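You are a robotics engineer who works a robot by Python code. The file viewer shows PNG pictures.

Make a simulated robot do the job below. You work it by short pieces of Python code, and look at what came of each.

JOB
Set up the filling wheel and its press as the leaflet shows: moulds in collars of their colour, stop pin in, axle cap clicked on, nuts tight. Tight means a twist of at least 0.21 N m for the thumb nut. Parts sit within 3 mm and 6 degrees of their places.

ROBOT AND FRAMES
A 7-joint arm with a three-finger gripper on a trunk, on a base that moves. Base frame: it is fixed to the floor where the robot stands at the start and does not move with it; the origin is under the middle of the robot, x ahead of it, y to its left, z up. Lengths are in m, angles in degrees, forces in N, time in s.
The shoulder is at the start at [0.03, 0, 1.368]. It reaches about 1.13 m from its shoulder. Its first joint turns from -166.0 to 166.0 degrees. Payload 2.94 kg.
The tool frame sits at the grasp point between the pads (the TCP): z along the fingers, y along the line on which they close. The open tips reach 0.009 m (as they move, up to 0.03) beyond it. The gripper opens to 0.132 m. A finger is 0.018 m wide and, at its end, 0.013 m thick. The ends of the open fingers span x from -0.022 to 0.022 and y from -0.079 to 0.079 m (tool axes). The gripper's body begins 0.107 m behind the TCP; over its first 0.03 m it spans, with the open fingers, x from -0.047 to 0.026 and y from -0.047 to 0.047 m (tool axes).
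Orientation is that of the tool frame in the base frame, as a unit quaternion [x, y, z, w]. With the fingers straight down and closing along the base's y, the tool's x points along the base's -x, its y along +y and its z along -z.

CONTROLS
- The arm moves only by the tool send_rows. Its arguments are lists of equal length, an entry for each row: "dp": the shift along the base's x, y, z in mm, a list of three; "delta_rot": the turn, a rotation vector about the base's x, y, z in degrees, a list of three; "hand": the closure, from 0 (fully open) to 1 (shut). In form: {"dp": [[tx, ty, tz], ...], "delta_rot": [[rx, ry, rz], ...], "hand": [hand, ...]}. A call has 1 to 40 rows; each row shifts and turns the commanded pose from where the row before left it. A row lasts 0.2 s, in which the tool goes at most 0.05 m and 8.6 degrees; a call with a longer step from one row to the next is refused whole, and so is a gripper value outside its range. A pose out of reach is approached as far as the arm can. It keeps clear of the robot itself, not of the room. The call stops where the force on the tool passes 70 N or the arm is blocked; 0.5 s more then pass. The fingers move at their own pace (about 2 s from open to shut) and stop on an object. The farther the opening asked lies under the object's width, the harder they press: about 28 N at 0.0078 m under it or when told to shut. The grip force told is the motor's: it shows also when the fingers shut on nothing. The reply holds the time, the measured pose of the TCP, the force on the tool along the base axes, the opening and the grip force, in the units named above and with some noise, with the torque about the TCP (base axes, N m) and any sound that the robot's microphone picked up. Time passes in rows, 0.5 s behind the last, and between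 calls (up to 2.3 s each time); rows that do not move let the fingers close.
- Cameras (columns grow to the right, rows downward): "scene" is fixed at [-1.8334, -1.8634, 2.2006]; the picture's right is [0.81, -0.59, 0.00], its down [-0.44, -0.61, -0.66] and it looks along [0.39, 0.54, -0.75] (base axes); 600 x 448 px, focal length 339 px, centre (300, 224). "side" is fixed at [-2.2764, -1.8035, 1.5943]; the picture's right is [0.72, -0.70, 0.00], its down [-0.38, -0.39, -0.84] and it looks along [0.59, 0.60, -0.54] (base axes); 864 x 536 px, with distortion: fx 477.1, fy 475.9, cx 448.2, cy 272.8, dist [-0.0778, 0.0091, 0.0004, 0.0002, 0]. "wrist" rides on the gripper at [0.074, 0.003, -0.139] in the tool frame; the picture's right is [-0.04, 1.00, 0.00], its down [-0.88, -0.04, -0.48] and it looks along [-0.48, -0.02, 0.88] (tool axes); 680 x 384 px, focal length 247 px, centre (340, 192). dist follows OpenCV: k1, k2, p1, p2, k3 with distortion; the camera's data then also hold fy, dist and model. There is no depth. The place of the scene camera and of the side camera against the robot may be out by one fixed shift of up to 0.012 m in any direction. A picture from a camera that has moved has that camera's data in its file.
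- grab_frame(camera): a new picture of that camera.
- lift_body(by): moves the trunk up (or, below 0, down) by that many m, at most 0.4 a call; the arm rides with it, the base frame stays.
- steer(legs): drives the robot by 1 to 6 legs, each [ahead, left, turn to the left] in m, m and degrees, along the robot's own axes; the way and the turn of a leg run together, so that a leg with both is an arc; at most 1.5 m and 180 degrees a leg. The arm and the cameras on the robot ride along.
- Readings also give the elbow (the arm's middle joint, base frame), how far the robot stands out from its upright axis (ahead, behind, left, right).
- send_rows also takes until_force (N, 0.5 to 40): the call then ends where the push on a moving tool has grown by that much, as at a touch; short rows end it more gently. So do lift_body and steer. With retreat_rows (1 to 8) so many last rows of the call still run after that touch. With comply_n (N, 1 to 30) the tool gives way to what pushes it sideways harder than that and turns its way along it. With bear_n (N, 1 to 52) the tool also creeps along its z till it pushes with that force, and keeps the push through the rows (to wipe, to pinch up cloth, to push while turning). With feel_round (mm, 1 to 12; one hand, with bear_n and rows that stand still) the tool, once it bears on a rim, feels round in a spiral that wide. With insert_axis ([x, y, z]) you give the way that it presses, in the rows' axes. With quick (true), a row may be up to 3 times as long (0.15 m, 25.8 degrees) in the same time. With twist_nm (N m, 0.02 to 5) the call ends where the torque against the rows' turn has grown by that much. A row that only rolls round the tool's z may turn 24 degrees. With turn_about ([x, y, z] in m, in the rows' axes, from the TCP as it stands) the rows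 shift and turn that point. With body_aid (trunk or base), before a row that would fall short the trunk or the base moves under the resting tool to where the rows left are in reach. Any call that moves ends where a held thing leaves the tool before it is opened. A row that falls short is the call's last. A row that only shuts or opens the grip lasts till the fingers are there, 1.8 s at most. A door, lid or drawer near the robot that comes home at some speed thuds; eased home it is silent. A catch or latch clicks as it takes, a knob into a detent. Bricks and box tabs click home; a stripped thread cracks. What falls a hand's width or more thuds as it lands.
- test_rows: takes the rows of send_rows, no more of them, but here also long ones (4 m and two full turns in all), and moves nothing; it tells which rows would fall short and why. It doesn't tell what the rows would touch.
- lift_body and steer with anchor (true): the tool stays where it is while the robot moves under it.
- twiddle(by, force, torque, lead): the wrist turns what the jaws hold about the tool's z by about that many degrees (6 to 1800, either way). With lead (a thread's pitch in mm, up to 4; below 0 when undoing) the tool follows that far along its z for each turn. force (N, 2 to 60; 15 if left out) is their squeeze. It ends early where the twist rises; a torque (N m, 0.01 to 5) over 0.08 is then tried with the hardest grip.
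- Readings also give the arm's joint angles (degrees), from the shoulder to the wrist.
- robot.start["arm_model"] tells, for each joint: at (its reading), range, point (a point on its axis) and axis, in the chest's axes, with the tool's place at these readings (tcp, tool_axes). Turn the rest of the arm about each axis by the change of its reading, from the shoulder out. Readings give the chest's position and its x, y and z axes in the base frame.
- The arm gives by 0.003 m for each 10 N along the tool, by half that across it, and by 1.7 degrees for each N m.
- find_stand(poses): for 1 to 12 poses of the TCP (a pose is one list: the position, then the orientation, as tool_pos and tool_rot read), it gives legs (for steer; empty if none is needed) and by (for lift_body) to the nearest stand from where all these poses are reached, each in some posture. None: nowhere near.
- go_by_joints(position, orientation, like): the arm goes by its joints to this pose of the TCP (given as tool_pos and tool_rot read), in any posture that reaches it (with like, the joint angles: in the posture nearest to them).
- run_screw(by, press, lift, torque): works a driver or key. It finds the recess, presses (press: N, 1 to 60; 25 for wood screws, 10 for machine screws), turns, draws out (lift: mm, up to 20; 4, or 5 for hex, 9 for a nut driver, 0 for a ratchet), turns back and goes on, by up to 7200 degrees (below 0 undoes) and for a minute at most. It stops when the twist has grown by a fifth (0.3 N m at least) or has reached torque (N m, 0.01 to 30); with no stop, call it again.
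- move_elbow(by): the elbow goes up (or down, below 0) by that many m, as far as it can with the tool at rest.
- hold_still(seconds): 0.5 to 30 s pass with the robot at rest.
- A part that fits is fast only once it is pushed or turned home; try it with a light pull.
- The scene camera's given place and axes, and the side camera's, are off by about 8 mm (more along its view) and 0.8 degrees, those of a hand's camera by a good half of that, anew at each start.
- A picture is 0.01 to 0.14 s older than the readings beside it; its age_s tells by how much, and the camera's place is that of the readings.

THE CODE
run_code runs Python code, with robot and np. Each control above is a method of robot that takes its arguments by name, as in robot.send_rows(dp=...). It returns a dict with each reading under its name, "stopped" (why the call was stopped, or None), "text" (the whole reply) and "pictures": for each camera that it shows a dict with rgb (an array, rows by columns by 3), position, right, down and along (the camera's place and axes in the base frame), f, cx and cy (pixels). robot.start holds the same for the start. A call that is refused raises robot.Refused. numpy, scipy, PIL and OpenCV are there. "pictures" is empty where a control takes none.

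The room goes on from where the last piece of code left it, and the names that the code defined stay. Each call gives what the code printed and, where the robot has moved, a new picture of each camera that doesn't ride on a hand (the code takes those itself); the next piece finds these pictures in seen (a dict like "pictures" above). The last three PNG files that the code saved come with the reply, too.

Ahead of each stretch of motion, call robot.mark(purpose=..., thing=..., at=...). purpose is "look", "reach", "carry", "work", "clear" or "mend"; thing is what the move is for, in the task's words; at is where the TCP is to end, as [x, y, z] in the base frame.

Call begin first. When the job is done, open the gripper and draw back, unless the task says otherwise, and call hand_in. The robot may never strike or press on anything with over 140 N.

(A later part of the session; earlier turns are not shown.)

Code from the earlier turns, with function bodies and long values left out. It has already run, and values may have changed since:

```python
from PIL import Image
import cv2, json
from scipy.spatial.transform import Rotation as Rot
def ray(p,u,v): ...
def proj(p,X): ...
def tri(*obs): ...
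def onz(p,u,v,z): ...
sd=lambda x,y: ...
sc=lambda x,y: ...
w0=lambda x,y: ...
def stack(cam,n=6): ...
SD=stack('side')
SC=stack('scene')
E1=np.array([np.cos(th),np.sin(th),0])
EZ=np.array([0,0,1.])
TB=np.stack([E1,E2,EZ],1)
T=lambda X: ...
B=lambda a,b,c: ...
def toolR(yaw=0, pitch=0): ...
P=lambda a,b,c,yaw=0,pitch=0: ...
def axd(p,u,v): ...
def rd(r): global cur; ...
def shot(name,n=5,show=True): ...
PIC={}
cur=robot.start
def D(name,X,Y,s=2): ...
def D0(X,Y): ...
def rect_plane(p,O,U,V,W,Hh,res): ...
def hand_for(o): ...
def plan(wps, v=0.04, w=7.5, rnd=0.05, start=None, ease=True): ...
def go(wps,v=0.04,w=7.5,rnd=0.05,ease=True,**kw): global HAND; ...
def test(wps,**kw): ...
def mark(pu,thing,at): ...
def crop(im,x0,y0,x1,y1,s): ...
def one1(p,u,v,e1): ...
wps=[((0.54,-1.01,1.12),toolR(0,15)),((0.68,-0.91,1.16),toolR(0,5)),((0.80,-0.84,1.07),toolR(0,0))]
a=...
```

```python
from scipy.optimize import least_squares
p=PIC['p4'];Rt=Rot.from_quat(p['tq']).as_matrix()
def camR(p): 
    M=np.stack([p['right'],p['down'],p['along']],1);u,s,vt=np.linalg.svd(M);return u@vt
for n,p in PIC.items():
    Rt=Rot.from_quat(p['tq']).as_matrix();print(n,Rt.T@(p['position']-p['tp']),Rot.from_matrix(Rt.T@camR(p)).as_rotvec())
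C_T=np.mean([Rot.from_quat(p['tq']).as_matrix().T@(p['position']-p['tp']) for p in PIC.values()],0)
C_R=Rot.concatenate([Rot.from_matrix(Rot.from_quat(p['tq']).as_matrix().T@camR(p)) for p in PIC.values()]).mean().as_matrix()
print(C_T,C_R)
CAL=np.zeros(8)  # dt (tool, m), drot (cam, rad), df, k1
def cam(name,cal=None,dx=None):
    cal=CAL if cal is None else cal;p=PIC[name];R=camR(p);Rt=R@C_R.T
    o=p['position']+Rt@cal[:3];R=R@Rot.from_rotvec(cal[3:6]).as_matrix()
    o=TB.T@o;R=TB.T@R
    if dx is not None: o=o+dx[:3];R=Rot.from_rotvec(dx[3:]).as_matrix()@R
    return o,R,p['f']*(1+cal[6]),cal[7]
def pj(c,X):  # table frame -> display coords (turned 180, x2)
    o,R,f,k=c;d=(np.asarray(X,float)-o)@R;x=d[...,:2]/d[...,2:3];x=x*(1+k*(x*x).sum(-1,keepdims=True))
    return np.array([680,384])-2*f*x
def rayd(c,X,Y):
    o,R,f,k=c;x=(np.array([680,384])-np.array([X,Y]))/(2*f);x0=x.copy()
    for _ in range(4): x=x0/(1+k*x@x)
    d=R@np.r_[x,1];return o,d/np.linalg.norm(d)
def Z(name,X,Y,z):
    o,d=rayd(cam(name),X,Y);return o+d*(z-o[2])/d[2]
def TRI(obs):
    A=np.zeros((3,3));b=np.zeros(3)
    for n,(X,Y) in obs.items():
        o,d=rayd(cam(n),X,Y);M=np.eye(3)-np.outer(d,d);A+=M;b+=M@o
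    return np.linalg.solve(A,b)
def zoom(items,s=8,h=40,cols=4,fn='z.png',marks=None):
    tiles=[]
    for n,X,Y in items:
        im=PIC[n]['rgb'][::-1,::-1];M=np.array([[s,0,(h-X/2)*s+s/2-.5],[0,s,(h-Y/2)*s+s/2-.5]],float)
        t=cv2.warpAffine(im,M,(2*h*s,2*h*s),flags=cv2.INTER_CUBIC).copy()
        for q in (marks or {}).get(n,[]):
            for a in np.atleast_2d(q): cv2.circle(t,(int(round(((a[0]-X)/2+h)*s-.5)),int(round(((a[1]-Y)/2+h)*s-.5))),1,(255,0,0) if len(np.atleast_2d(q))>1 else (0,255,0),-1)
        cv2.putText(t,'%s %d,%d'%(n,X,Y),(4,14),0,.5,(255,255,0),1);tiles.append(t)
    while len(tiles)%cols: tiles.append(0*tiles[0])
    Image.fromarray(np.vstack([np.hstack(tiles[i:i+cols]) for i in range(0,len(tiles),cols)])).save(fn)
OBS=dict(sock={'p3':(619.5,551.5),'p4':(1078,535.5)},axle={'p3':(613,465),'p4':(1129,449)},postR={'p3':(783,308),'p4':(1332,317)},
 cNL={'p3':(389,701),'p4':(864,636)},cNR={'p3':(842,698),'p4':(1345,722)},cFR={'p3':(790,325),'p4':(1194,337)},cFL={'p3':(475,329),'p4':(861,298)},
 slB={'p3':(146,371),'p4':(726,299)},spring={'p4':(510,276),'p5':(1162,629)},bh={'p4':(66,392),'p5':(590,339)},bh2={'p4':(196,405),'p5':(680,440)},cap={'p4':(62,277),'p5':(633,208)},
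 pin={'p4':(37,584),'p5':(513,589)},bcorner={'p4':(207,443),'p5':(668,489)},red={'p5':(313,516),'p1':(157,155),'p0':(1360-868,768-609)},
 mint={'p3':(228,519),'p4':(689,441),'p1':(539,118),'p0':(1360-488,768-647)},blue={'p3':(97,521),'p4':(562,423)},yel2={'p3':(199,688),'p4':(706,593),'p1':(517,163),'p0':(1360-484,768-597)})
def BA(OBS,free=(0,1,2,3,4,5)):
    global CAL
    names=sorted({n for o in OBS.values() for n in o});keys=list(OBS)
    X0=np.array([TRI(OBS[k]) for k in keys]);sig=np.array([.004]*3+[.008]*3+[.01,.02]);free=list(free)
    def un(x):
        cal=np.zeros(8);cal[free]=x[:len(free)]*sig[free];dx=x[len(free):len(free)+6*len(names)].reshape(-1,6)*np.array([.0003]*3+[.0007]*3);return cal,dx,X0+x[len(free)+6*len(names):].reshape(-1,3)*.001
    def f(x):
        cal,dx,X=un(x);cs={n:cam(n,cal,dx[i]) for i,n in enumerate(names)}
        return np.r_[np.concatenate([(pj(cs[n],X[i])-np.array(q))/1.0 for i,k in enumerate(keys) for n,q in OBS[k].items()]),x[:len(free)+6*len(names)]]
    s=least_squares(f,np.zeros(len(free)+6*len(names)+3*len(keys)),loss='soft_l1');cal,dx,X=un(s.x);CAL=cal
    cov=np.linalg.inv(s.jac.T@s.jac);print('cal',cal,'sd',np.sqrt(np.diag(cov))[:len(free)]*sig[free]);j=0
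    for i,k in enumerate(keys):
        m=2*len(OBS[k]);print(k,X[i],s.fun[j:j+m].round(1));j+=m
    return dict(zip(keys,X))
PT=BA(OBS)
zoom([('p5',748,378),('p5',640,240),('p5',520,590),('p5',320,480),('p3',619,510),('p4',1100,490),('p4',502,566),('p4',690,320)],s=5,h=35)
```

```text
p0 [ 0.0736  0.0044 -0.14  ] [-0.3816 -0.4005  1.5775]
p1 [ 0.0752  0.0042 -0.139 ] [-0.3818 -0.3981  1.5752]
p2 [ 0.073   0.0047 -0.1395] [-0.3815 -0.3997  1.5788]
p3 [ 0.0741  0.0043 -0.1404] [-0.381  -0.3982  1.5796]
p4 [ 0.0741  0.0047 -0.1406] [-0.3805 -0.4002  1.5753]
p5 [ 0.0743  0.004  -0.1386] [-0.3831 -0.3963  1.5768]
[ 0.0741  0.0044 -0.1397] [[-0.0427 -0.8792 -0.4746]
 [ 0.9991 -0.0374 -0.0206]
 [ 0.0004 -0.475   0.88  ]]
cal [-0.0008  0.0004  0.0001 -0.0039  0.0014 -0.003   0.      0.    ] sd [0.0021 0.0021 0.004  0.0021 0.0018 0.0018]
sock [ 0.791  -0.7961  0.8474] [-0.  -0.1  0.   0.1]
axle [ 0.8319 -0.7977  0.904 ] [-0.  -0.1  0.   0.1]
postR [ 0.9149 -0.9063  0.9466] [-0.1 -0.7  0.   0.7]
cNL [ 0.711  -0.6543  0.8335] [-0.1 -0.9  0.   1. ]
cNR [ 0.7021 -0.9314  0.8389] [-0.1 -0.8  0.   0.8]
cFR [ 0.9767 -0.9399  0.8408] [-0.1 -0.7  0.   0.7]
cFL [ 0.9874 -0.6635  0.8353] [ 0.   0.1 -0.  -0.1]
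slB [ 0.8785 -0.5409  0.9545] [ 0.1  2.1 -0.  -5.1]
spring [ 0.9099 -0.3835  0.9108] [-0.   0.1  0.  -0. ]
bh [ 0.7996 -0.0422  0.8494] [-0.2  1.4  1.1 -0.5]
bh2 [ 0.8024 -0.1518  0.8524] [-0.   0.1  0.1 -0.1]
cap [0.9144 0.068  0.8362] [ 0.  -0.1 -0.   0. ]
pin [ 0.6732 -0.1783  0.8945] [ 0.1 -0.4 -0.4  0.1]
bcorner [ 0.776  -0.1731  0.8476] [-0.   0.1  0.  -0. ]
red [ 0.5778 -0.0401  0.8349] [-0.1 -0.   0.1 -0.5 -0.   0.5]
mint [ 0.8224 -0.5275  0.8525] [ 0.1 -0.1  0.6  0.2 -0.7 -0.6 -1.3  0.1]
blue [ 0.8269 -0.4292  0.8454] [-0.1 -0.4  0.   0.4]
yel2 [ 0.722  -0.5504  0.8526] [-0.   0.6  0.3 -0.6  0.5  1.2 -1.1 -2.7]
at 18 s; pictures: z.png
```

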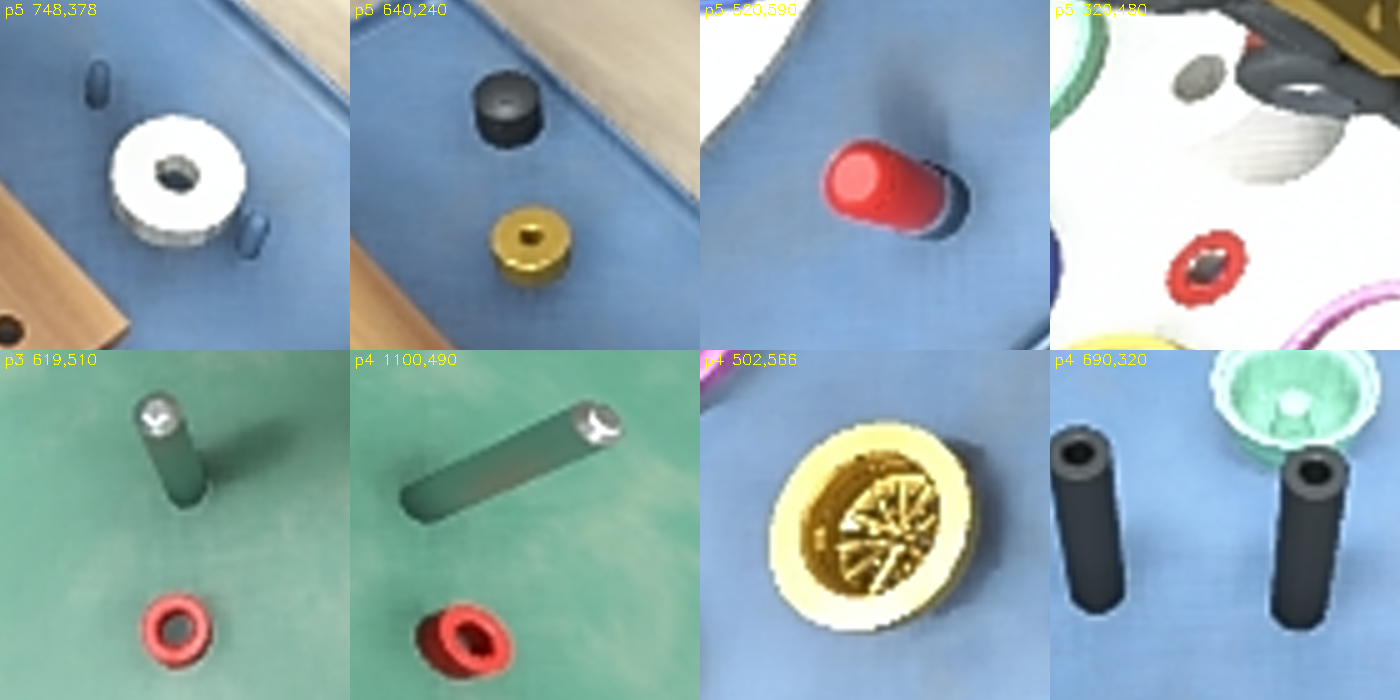

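```python
from scipy.ndimage import map_coordinates, gaussian_filter1d
def val(P,k): return k(P) if callable(k) else (P[k] if isinstance(k,str) else k)
def prim_pts(pr,P,c,sel=None):
    # returns 3D points and 3D tangents
    t=pr['t'];g=lambda k:val(P,pr[k])
    if t=='circ':
        n=pr.get('n',48);a=np.arange(n)*2*np.pi/n;u=np.stack([np.cos(a),np.sin(a),0*a],1)
        C=np.array([g('x'),g('y'),g('z')]);X=C+g('r')*u;Tn=np.stack([-u[:,1],u[:,0],0*a],1)
        if sel is None:
            v=C-c[0];v[2]=0;v/=np.linalg.norm(v);d=u@v;s=pr.get('side','all');lim=pr.get('lim',0.0)
            sel=np.ones(n,bool) if s=='all' else (d>lim if s=='far' else d<-lim)
    elif t=='line':
        n=pr.get('n',24);A=np.array(g('a'));Bb=np.array(g('b'));s=np.linspace(*pr.get('rng',(.04,.96)),n)[:,None];X=A+(Bb-A)*s;Tn=np.tile((Bb-A)/np.linalg.norm(Bb-A),(n,1))
    elif t=='vcyl':
        n=pr.get('n',10);v=np.array([g('x'),g('y'),0])-c[0];v[2]=0;L=np.linalg.norm(v);v/=L;w=np.array([-v[1],v[0],0]);r=g('r');zz=np.linspace(g('z0'),g('z1'),n)
        k=min(r/L,.9);X=np.concatenate([np.array([g('x'),g('y'),0])+r*(sg*w*np.sqrt(1-k*k)-v*k)+zz[:,None]*EZ for sg in(1,-1)]);Tn=np.tile(EZ,(2*n,1))
    if sel is None: sel=np.ones(len(X),bool)
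    return X[sel],Tn[sel],sel
MASK={}
def edges(name,uv,nr,w,thr=6,col=None):
    p=PIC[name]
    if 'f32' not in p: p['f32']=p['rgb'][::-1,::-1].astype(np.float32)
    s=np.arange(-w-2,w+2.01,.25);tg=np.stack([-nr[:,1],nr[:,0]],1);prof=0
    for o in(-1.5,0,1.5):
        Q=(uv[:,None]+s[None,:,None]*nr[:,None]+o*tg[:,None])/2-.5
        prof=prof+np.stack([map_coordinates(p['f32'][...,k],[Q[...,1],Q[...,0]],order=1,mode='nearest') for k in range(3)],-1)/3
    G=gaussian_filter1d(prof,3.5,axis=1,order=1)*8
    G=np.linalg.norm(G,axis=-1) if col is None else np.abs(G@np.array(col,float))
    G[:,np.abs(s)>w]=0;i=(G*np.exp(-.5*(s/(1.2*w))**2)).argmax(1);j=np.arange(len(i))
    for _ in range(3): i=np.clip(i+np.where(G[j,np.minimum(i+1,len(s)-1)]>G[j,i],1,np.where(G[j,i-1]>G[j,i],-1,0)),1,len(s)-2)
    a,b,c=G[j,i-1],G[j,i],G[j,i+1];off=s[i]+.25*np.clip(.5*(a-c)/np.minimum(a-2*b+c,-1e-6),-1,1)
    ok=(b>thr)&(np.abs(s[i])<w-.2)&(uv[:,0]>4)&(uv[:,0]<1356)&(uv[:,1]>4)&(uv[:,1]<764)
    m=MASK.get(name)
    if m is not None: ok&=m[np.clip(uv[:,1].astype(int),0,767),np.clip(uv[:,0].astype(int),0,1359)]==0
    return uv+off[:,None]*nr,ok
def fit(prims,P,free,calfree=(),ws=(5,3.5,2.5),pose=0,prior={},verbose=True):
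    global CAL,LAST
    P=dict(P);calfree=list(calfree);names=sorted({n for pr in prims for n in pr['v']});sig=np.array([.004]*3+[.008]*3+[.01,.02]);cal0=CAL.copy()
    nf=len(free);nc=len(calfree);npz=6*len(names) if pose else 0
    x=np.r_[[P[k]*1000 for k in free],cal0[calfree]/sig[calfree],np.zeros(npz)]
    def un(x):
        Q=dict(P);Q.update({k:x[i]/1000 for i,k in enumerate(free)});cal=cal0.copy();cal[calfree]=x[nf:nf+nc]*sig[calfree]
        dx=x[nf+nc:].reshape(-1,6)*np.array([.0003]*3+[.0007]*3)*pose if pose else None
        return Q,{n:cam(n,cal,None if dx is None else dx[i]) for i,n in enumerate(names)},cal
    for w in ws:
        Q,cs,cal=un(x);M=[]
        for pr in prims:
            for n in pr['v']:
                X,Tn,sel=prim_pts(pr,Q,cs[n])
                if len(X)==0: continue
                uv=pj(cs[n],X);t=pj(cs[n],X+1e-4*Tn)-uv;t/=np.linalg.norm(t,axis=1,keepdims=True);nr=np.stack([-t[:,1],t[:,0]],1)
                e,ok=edges(n,uv,nr,min(w,pr.get('wmax',99)),pr.get('thr',6),pr.get('col'));sel=sel.copy();sel[np.where(sel)[0][~ok]]=False
                if ok.any(): M.append((pr,n,sel,e[ok],nr[ok]))
        def f(x):
            Q,cs,cal=un(x)
            return np.r_[np.concatenate([((pj(cs[n],prim_pts(pr,Q,cs[n],sel)[0])-e)*nr).sum(1)*pr.get('w',1)/.7 for pr,n,sel,e,nr in M]),x[nf:]*1.5,[(Q[k]-m)/s for k,(m,s) in prior.items()],(x[:nf]-np.array([P[k]*1000 for k in free]))/100]
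        s=least_squares(f,x,loss='soft_l1',diff_step=None,max_nfev=15);x=s.x
    Q,cs,cal=un(x);CAL=cal;sdv=np.sqrt(np.diag(np.linalg.inv(s.jac.T@s.jac)));LAST={};j=0;rep=[]
    for pr,n,sel,e,nr in M:
        LAST.setdefault(n,[]).append(pj(cs[n],prim_pts(pr,Q,cs[n],sel)[0]));r=s.fun[j:j+len(e)]*.7/pr.get('w',1);j+=len(e);rep.append('%s/%s:%d:%.2f'%(pr.get('id',pr['t']),n,len(e),np.sqrt(np.median(r*r))*1.48))
    if verbose:
        print(' '.join('%s=%.4f(%.1f)'%(k,Q[k],sdv[i]) for i,k in enumerate(free)));print(' '.join(rep))
        if nc: print('cal',cal,'sd',sdv[nf:nf+nc]*sig[calfree])
        if pose: print({n:(x[nf+nc:].reshape(-1,6)[i]*pose).round(1) for i,n in enumerate(names)})
    return Q
m=np.zeros((768,1360),np.uint8)
cv2.fillPoly(m,[np.array([(80,0),(1140,0),(1075,40),(1168,205),(1140,255),(1075,275),(1060,325),(990,385),(930,418),(875,428),(858,375),(940,255),(990,178),(940,70),(895,95),(400,108),(375,95),(362,140),(330,160),(440,300),(482,352),(470,412),(455,486),(400,484),(320,455),(235,405),(215,360),(120,345),(90,305),(135,230),(190,75)])],1)
OPENMASK=m
for n in PIC: MASK[n]=m
G={}
def setp(k,X,**kw):
    G[k+'x'],G[k+'y'],G[k+'z']=X
    for a,b in kw.items(): G[k+a]=b
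def circ(k,v,z=None,r=None,**kw): return dict(t='circ',id=k,x=k+'x',y=k+'y',z=k+'z' if z is None else z,r=k+'r' if r is None else r,v=v,**kw)
def vcyl(k,v,z0,z1,r=None,**kw): return dict(t='vcyl',id=k+'V',x=k+'x',y=k+'y',z0=z0,z1=z1,r=k+'r' if r is None else r,v=v,**kw)
setp('sock',PT['sock'],r=.0095,ri=.005);setp('axle',PT['axle'],r=.006);setp('pR',PT['postR'],r=.004);setp('pL',Z('p3',497,390,.837),r=.004)
for k in('cNL','cNR','cFR','cFL'): setp(k,PT[k])
G['plz']=.837
cn=lambda k:(lambda P:(P[k+'x'],P[k+'y'],P['plz']))
setp('slB',TRI({'p3':(146,371),'p4':(726,299)}),r=.008);print(G['slBz'])
setp('slB',Z('p4',726,299,.905),r=.008);setp('slA',Z('p4',631,291,.905),r=.008);setp('spr',PT['spring'],r=.0135)
print(pj(cam('p3'),[G['slBx'],G['slBy'],.905]),pj(cam('p3'),[G['slAx'],G['slAy'],.905]),TRI({'p3':(146,371),'p4':(631,291)}))
MO=dict(mint1=('p4',689,441),blue1=('p4',562,423),yel2=('p4',706,593),yel1=('p4',360,639),pink1=('p4',628,752),pink2=('p4',409,487),mint2=('p4',718,262),blue2=('p4',482,238))
for k,(n,X,Y) in MO.items(): setp(k,Z(n,X,Y,.852))
G['moz']=.852;G['mor']=.027
mk={n:[pj(cam(n),prim_pts(circ(k,[n],z='moz',r='mor'),G,cam(n))[0]) for k in MO] for n in('p3','p4','p5')}
zoom([('p4',689,441),('p4',562,423),('p4',706,593),('p4',360,639),('p3',228,519),('p3',97,521),('p3',199,688),('p5',847,735)],s=5,h=35,marks=mk)
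```

```text
0.9538721575191998
[241.7965 361.8574] [137.3754 367.8751] [ 0.9161 -0.471   0.8997]
at 18 s; pictures: z.png
```

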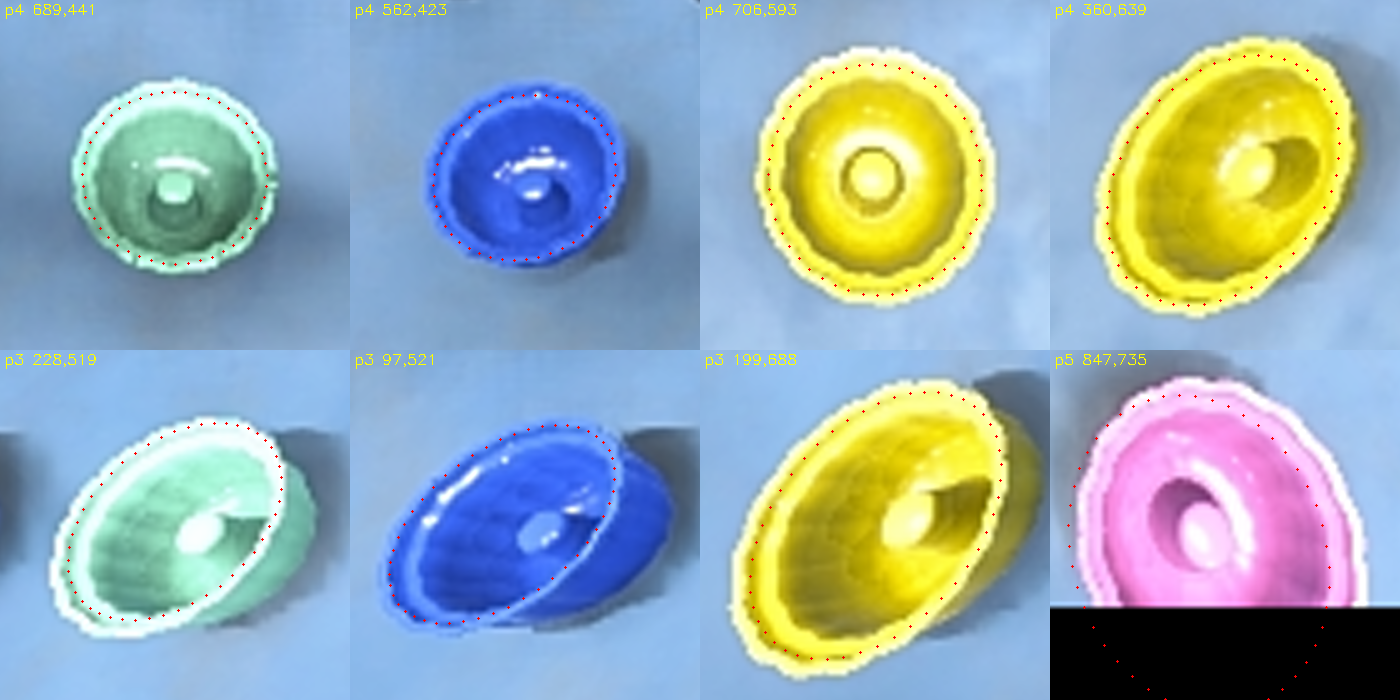

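```python
OBS.pop('slB');OBS['slA']={'p3':(146,371),'p4':(631,291)};OBS['blue']={'p3':(92,520.5),'p4':(561,423)};OBS['mint']={'p3':(226,519.5),'p4':(689,441)};OBS['yel2']={'p3':(198,689),'p4':(706,593)}
import io,contextlib
with contextlib.redirect_stdout(io.StringIO()): PT=BA(OBS)
setp('slA',PT['slA'],r=.0075);setp('slB',Z('p4',726,299,PT['slA'][2]),r=.0075);G['slz']=PT['slA'][2];G['slr']=.0075;G['slri']=.004
for k,(n,X,Y) in MO.items(): setp(k,Z(n,X,Y,.852))
setp('pink2',Z('p5',847,735,.852));G['mor']=.0295
setp('spr',PT['spring'],r=.0135);setp('bh',PT['bh'],r=.019);setp('bh2',PT['bh2'],r=.004);setp('bh1',Z('p5',520,256,.852),r=.004);G['brz']=.852
for k,q in dict(b1=(668,489),b2=(731,441),b3=(536,228),b4=(481,260)).items(): setp(k,Z('p5',*q,.852))
bn=lambda k:(lambda P:(P[k+'x'],P[k+'y'],P['brz']))
setp('pin',PT['pin'],r=.007)
PR=[dict(t='line',id='plN',a=cn('cNL'),b=cn('cNR'),v=['p3','p4']),dict(t='line',id='plF',a=cn('cFL'),b=cn('cFR'),v=['p3','p4']),
 dict(t='line',id='plR',a=cn('cNR'),b=cn('cFR'),v=['p3','p4']),dict(t='line',id='plL',a=cn('cNL'),b=cn('cFL'),v=['p3']),dict(t='line',id='plL',a=cn('cNL'),b=cn('cFL'),v=['p4'],wmax=2.5,w=.5),
 circ('sock',['p3','p4'],side='far',lim=-.2,n=24),circ('sock',['p3','p4'],r='sockri',n=16),vcyl('axle',['p3','p4'],.842,.895),vcyl('pR',['p3','p4'],.842,.92),vcyl('pL',['p3'],.842,.87),
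 circ('slA',['p3','p4'],z='slz',r='slr',side='far',n=20),circ('slA',['p3','p4'],z='slz',r='slri',n=12),vcyl('slA',['p3','p4'],.83,.89,r='slr'),
 circ('slB',['p4'],z='slz',r='slr',side='far',n=20),circ('slB',['p4'],z='slz',r='slri',n=12),vcyl('slB',['p4'],.83,.89,r='slr'),
 circ('spr',['p4','p5'],n=32),vcyl('spr',['p4','p5'],.83,.90),vcyl('pin',['p4','p5'],.845,.885),
 circ('bh',['p4','p5'],z='brz',n=32),circ('bh2',['p4','p5'],z='brz',n=12),circ('bh1',['p5'],z='brz',r='bh2r',n=12),
 dict(t='line',id='brF',a=bn('b2'),b=bn('b3'),v=['p4','p5']),dict(t='line',id='brN',a=bn('b1'),b=bn('b4'),v=['p4','p5'],wmax=3)]
for k,v in dict(mint1=['p3','p4'],blue1=['p3','p4'],yel2=['p3','p4'],yel1=['p4'],pink1=['p4'],pink2=['p4','p5'],mint2=['p4'],blue2=['p3','p4']).items(): PR.append(circ(k,v,z='moz',r='mor',side='far',lim=-.45,w=.6))
FREE=[k+a for k in['cNL','cNR','cFL','cFR','sock','axle','pR','pL','slA','slB','spr','pin','bh','bh2','bh1']+list(MO) for a in'xy']+['b1x','b2x','b3x','b4x','plz','sockz','sockr','sockri','axler','pRr','pLr','slz','slr','slri','sprz','sprr','pinr','brz','bhr','bh2r','moz','mor']
G=fit(PR,G,FREE,calfree=range(6),pose=0.5,ws=(5,4,3,2.5))
def overlay(n,fn,box=None,s=1):
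    im=cv2.resize(PIC[n]['rgb'][::-1,::-1].copy(),None,fx=2*s,fy=2*s,interpolation=cv2.INTER_CUBIC)
    for q in LAST.get(n,[]):
        for a in q: cv2.circle(im,(int(round(a[0]*s-.5)),int(round(a[1]*s-.5))),1,(255,0,0),-1)
    if box: im=im[box[1]*s:box[3]*s,box[0]*s:box[2]*s]
    Image.fromarray(im).save(fn)
overlay('p4','o.png')
```

```text
cNLx=0.7086(1.3) cNLy=-0.6532(1.0) cNRx=0.6973(1.0) cNRy=-0.9309(1.0) cFLx=0.9788(1.2) cFLy=-0.6626(1.3) cFRx=0.9691(1.2) cFRy=-0.9404(1.3) sockx=0.7877(1.0) socky=-0.7949(1.0) axlex=0.8312(1.1) axley=-0.7946(1.1) pRx=0.9108(1.1) pRy=-0.9034(1.2) pLx=0.9245(81.9) pLy=-0.6933(57.4) slAx=0.9080(1.1) slAy=-0.4723(1.0) slBx=0.9097(1.1) slBy=-0.5423(1.1) sprx=0.8999(1.6) spry=-0.3863(0.8) pinx=0.6689(1.1) piny=-0.1852(0.7) bhx=0.7921(1.5) bhy=-0.0561(1.1) bh2x=0.7949(1.4) bh2y=-0.1608(0.8) bh1x=0.7897(1.6) bh1y=0.0483(1.4) mint1x=0.8162(1.1) mint1y=-0.5262(1.0) blue1x=0.8182(1.1) blue1y=-0.4328(0.9) yel2x=0.7166(1.0) yel2y=-0.5501(0.9) yel1x=0.6636(1.0) yel1y=-0.3439(0.8) pink1x=0.6281(1.3) pink1y=-0.5162(0.9) pink2x=0.7621(1.2) pink2y=-0.3441(0.7) mint2x=0.9877(1.4) mint2y=-0.5326(1.2) blue2x=0.9913(1.4) blue2y=-0.3141(1.1) b1x=0.7683(1.4) b2x=0.8224(1.5) b3x=0.8158(1.7) b4x=0.7612(1.6) plz=0.8379(2.7) sockz=0.8478(2.7) sockr=0.0066(0.3) sockri=0.0044(0.1) axler=0.0048(0.2) pRr=0.0000(0.1) pLr=0.0022(0.9) slz=0.9021(2.7) slr=0.0098(0.1) slri=0.0045(0.1) sprz=0.9165(2.8) sprr=0.0147(0.1) pinr=0.0073(0.1) brz=0.8611(2.9) bhr=0.0197(0.1) bh2r=0.0044(0.1) moz=0.8544(2.7) mor=0.0293(0.1)
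plN/p3:5:0.22 plF/p3:24:0.53 plF/p4:12:0.32 plR/p3:24:0.40 plR/p4:24:0.22 plL/p3:11:0.35 plL/p4:23:0.29 sock/p3:4:0.89 sock/p4:6:1.72 sock/p3:12:0.56 sock/p4:9:0.46 axleV/p3:13:0.73 axleV/p4:3:0.70 pRV/p3:20:0.23 pRV/p4:20:0.14 pLV/p3:13:0.16 slA/p3:10:0.40 slA/p4:10:0.43 slA/p3:12:0.36 slA/p4:12:0.33 slAV/p3:18:0.36 slAV/p4:20:0.37 slB/p4:10:0.37 slB/p4:12:0.40 slBV/p4:20:0.27 spr/p4:32:1.19 spr/p5:28:1.61 sprV/p4:19:0.93 sprV/p5:20:1.83 pinV/p4:20:0.64 pinV/p5:20:1.11 bh/p4:32:0.25 bh/p5:32:0.22 bh2/p4:12:0.23 bh2/p5:12:0.35 bh1/p5:12:0.24 brF/p4:18:0.43 brF/p5:24:0.08 brN/p4:14:0.39 brN/p5:24:0.72 mint1/p3:27:1.80 mint1/p4:31:0.63 blue1/p3:27:0.72 blue1/p4:30:0.55 yel2/p3:27:1.06 yel2/p4:31:0.91 yel1/p4:30:0.85 pink1/p4:10:1.82 pink2/p4:9:1.86 pink2/p5:15:0.60 mint2/p4:31:0.68 blue2/p3:29:1.60 blue2/p4:29:1.46
cal [0.0053 0.0006 0.0001 0.0004 0.0033 0.0027 0.     0.    ] sd [0.0009 0.0009 0.0027 0.0012 0.0008 0.001 ]
{'p3': array([ 0. , -0. ,  0.1,  0.1, -0. ,  0.1]), 'p4': array([-0. ,  0. , -0.1, -0.1,  0. , -0. ]), 'p5': array([ 0. , -0. ,  0. ,  0. , -0. , -0.1])}
at 18 s; pictures: o.png
```

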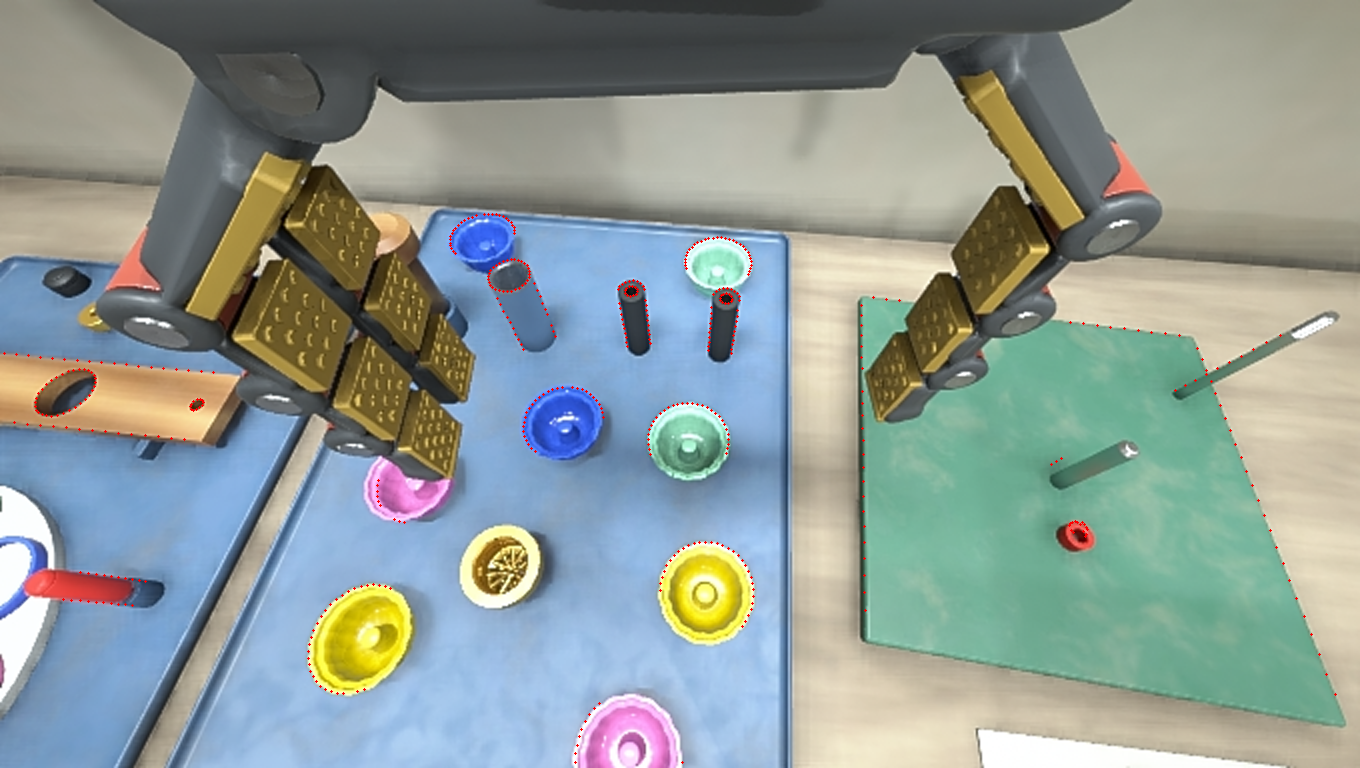

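```python
def reinit():
    for k,o in dict(sock='sock',axle='axle',pR='postR',cNL='cNL',cNR='cNR',cFR='cFR',cFL='cFL',spr='spring',pin='pin',slA='slA').items():
        X=TRI(OBS[o]);setp(k,X);print(k,X,[(pj(cam(n),X)-q).round(1) for n,q in OBS[o].items()])
    G.update(sockr=.009,sockri=.005,axler=.006,pRr=.004,pLr=.004,sprr=.0145,pinr=.0075)
    setp('pL',Z('p3',497,390,G['plz']))
    for k,(n,X,Y) in MO.items(): setp(k,Z(n,X,Y,G['moz']))
    setp('pink2',Z('p5',847,735,G['moz']))
reinit()
FREE=[k for k in FREE if k not in('pRr','pLr','pLx','pLy')]
PR=[p for p in PR if p['id']!='pLV']
G=fit(PR,G,FREE,calfree=range(6),pose=0.5,ws=(4,3,3,2.5))
overlay('p4','o.png');overlay('p5','o2.png');overlay('p3','o3.png')
```

```text
sock [ 0.783  -0.7946  0.8476] [array([-0. , -0.1]), array([0. , 0.1])]
axle [ 0.824  -0.7966  0.9037] [array([0., 0.]), array([-0., -0.])]
pR [ 0.9069 -0.9058  0.9451] [array([-0.1, -0.4]), array([-0.1,  0.5])]
cNL [ 0.7037 -0.653   0.8354] [array([ 0.1, -1.1]), array([0.2, 1. ])]
cNR [ 0.6937 -0.9293  0.839 ] [array([-0.4, -1.3]), array([0.9, 1.4])]
cFR [ 0.9679 -0.9391  0.8391] [array([-0.1, -0.6]), array([-0. ,  0.6])]
cFL [ 0.9791 -0.6632  0.8355] [array([0.1, 0.4]), array([ 0. , -0.4])]
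spr [ 0.9001 -0.3865  0.9154] [array([-0. ,  0.2]), array([ 0.3, -0.1])]
pin [ 0.6688 -0.185   0.9016] [array([ 1.6, -1.4]), array([-1.5,  0.8])]
slA [ 0.9086 -0.4719  0.901 ] [array([-0.2, -0.5]), array([0. , 0.5])]
cNLx=0.6997(1.0) cNLy=-0.6482(1.0) cNRx=0.6911(0.9) cNRy=-0.9266(1.1) cFLx=0.9764(1.2) cFLy=-0.6574(1.3) cFRx=0.9677(1.2) cFRy=-0.9351(1.3) sockx=0.7802(1.0) socky=-0.7898(1.1) axlex=0.8212(1.0) axley=-0.7911(1.1) pRx=0.9068(1.1) pRy=-0.9017(1.2) slAx=0.9034(1.2) slAy=-0.4677(1.0) slBx=0.9054(1.2) slBy=-0.5374(1.1) sprx=0.8930(1.7) spry=-0.3833(0.7) pinx=0.6641(1.1) piny=-0.1857(0.7) bhx=0.7850(1.6) bhy=-0.0585(1.1) bh2x=0.7882(1.5) bh2y=-0.1618(0.8) bh1x=0.7822(1.6) bh1y=0.0444(1.5) mint1x=0.8114(1.1) mint1y=-0.5221(1.0) blue1x=0.8130(1.2) blue1y=-0.4295(0.9) yel2x=0.7125(1.0) yel2y=-0.5456(0.9) yel1x=0.6595(1.0) yel1y=-0.3419(0.8) pink1x=0.6231(1.2) pink1y=-0.5119(0.9) pink2x=0.7582(1.2) pink2y=-0.3412(0.7) mint2x=0.9819(1.4) mint2y=-0.5273(1.2) blue2x=0.9853(1.5) blue2y=-0.3104(1.1) b1x=0.7621(1.4) b2x=0.8154(1.6) b3x=0.8076(1.8) b4x=0.7536(1.6) plz=0.8375(2.7) sockz=0.8496(2.7) sockr=0.0088(0.1) sockri=0.0049(0.1) axler=0.0058(0.1) slz=0.9035(2.7) slr=0.0098(0.1) slri=0.0045(0.1) sprz=0.9201(2.8) sprr=0.0144(0.1) pinr=0.0073(0.1) brz=0.8663(2.9) bhr=0.0195(0.1) bh2r=0.0043(0.1) moz=0.8569(2.7) mor=0.0294(0.1)
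plN/p3:24:0.60 plN/p4:23:0.67 plF/p3:24:0.53 plF/p4:12:0.31 plR/p3:23:0.32 plR/p4:24:0.22 plL/p3:12:0.45 plL/p4:22:1.32 sock/p3:14:0.65 sock/p4:14:0.66 sock/p3:16:1.52 sock/p4:16:0.98 axleV/p3:19:0.17 axleV/p4:20:0.18 pRV/p3:20:0.43 pRV/p4:20:0.49 slA/p3:10:0.40 slA/p4:10:0.47 slA/p3:12:0.41 slA/p4:12:0.31 slAV/p3:18:0.29 slAV/p4:20:0.34 slB/p4:10:0.42 slB/p4:12:0.38 slBV/p4:20:0.40 spr/p4:32:1.11 spr/p5:29:1.58 sprV/p4:18:0.90 sprV/p5:18:2.04 pinV/p4:20:1.18 pinV/p5:20:1.43 bh/p4:32:0.28 bh/p5:32:0.30 bh2/p4:12:0.42 bh2/p5:12:0.42 bh1/p5:12:0.23 brF/p4:17:0.37 brF/p5:24:0.06 brN/p4:14:0.46 brN/p5:24:0.76 mint1/p3:31:0.70 mint1/p4:31:0.42 blue1/p3:27:0.84 blue1/p4:30:1.04 yel2/p3:27:1.34 yel2/p4:31:0.59 yel1/p4:31:0.63 pink1/p4:8:0.45 pink2/p4:9:1.47 pink2/p5:11:1.73 mint2/p4:31:0.44 blue2/p3:29:1.72 blue2/p4:29:1.35
cal [ 0.0083  0.0045 -0.     -0.0008  0.0068 -0.001   0.      0.    ] sd [0.0009 0.001  0.0027 0.0013 0.0008 0.001 ]
{'p3': array([ 0. , -0. ,  0.3,  0.1, -0.1, -0. ]), 'p4': array([-0. ,  0.1, -0.8, -0.1,  0.1,  0. ]), 'p5': array([ 0. , -0. ,  0.1, -0. , -0. ,  0. ])}
at 18 s; pictures: o.png, o2.png, o3.png
```

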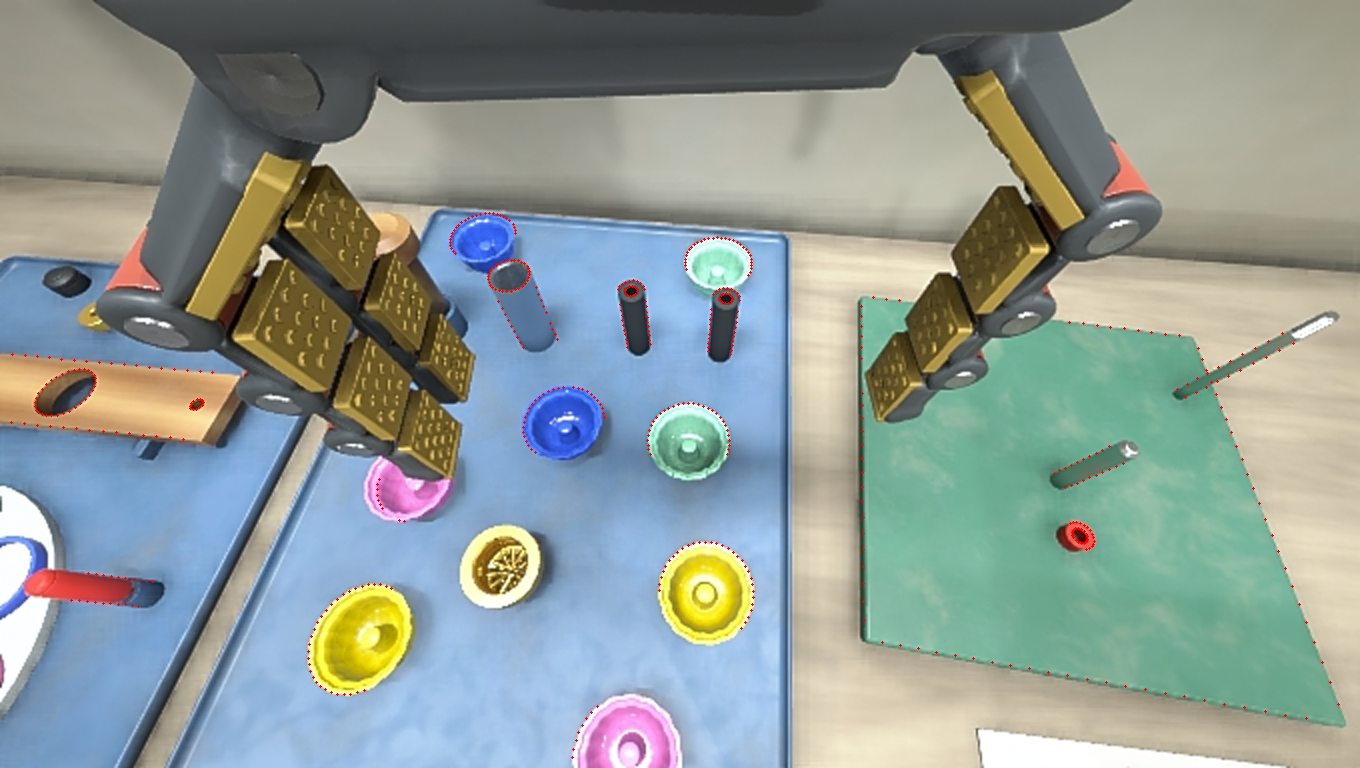

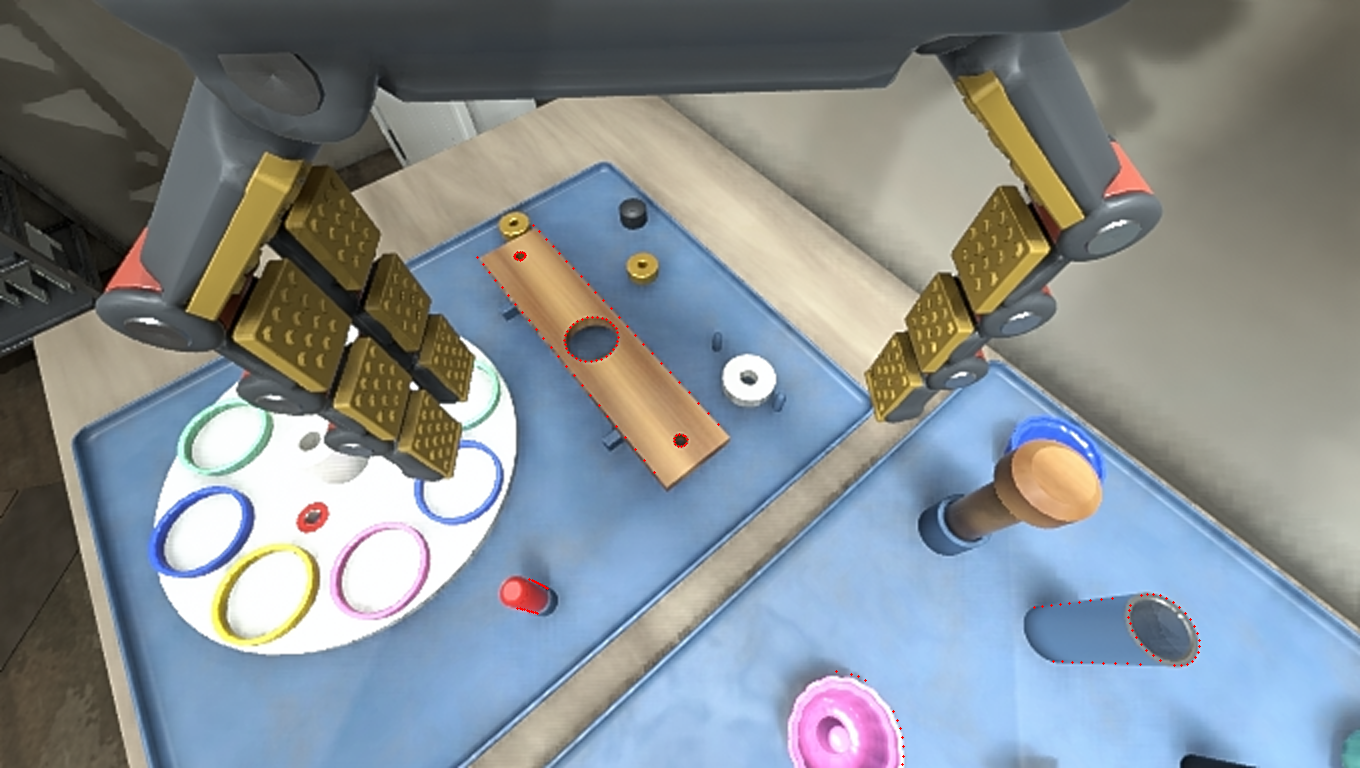

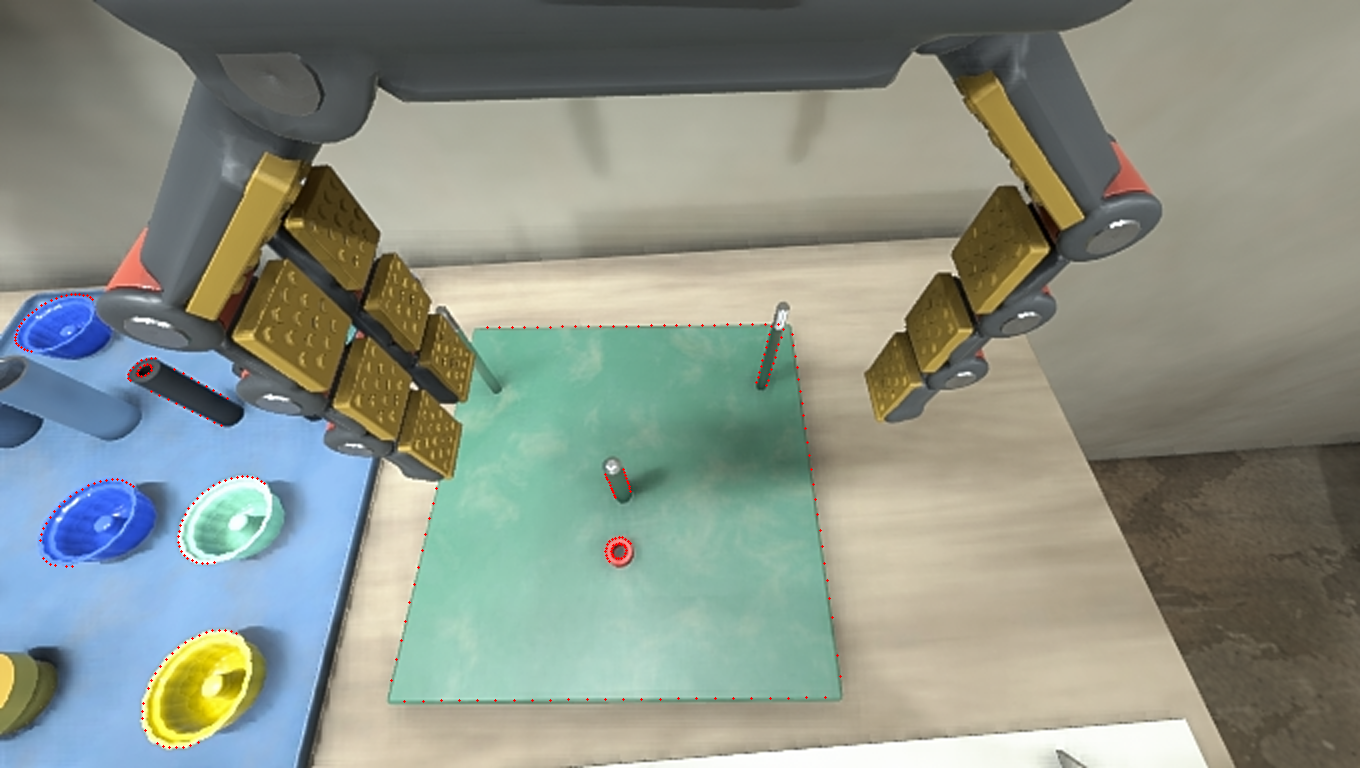

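```python
def camT(cal=None):
    cal=CAL if cal is None else cal
    return C_T+cal[:3],C_R@Rot.from_rotvec(cal[3:6]).as_matrix(),247.2*(1+cal[6]),cal[7]
pts=np.array([(x,y,.009) for x,y in[(.022,.066),(.004,.066),(-.004,.066),(-.022,.066),(.009,-.066),(-.009,-.066)]])
print(pj(camT(),pts),pj(camT(np.zeros(8)),pts))
zoom([('p3',420,410),('p3',915,370)],s=7,h=50,cols=2,marks={'p3':[pj(camT(),pts)]+list(pj(camT(np.zeros(8)),pts))},fn='z1.png')
zoom([('p1',420,410),('p4',915,370)],s=7,h=50,cols=2,fn='z2.png')
```

```text
[[497.3085 445.7532]
 [504.6045 395.8364]
 [507.6128 375.2544]
 [513.9156 332.1325]
 [895.7363 394.6688]
 [883.2424 349.5277]] [[475.4072 471.0813]
 [483.8085 418.4593]
 [487.2659 396.8038]
 [494.497  351.5115]
 [884.4736 416.755 ]
 [872.0885 369.5607]]
at 18 s; pictures: z1.png, z2.png
```

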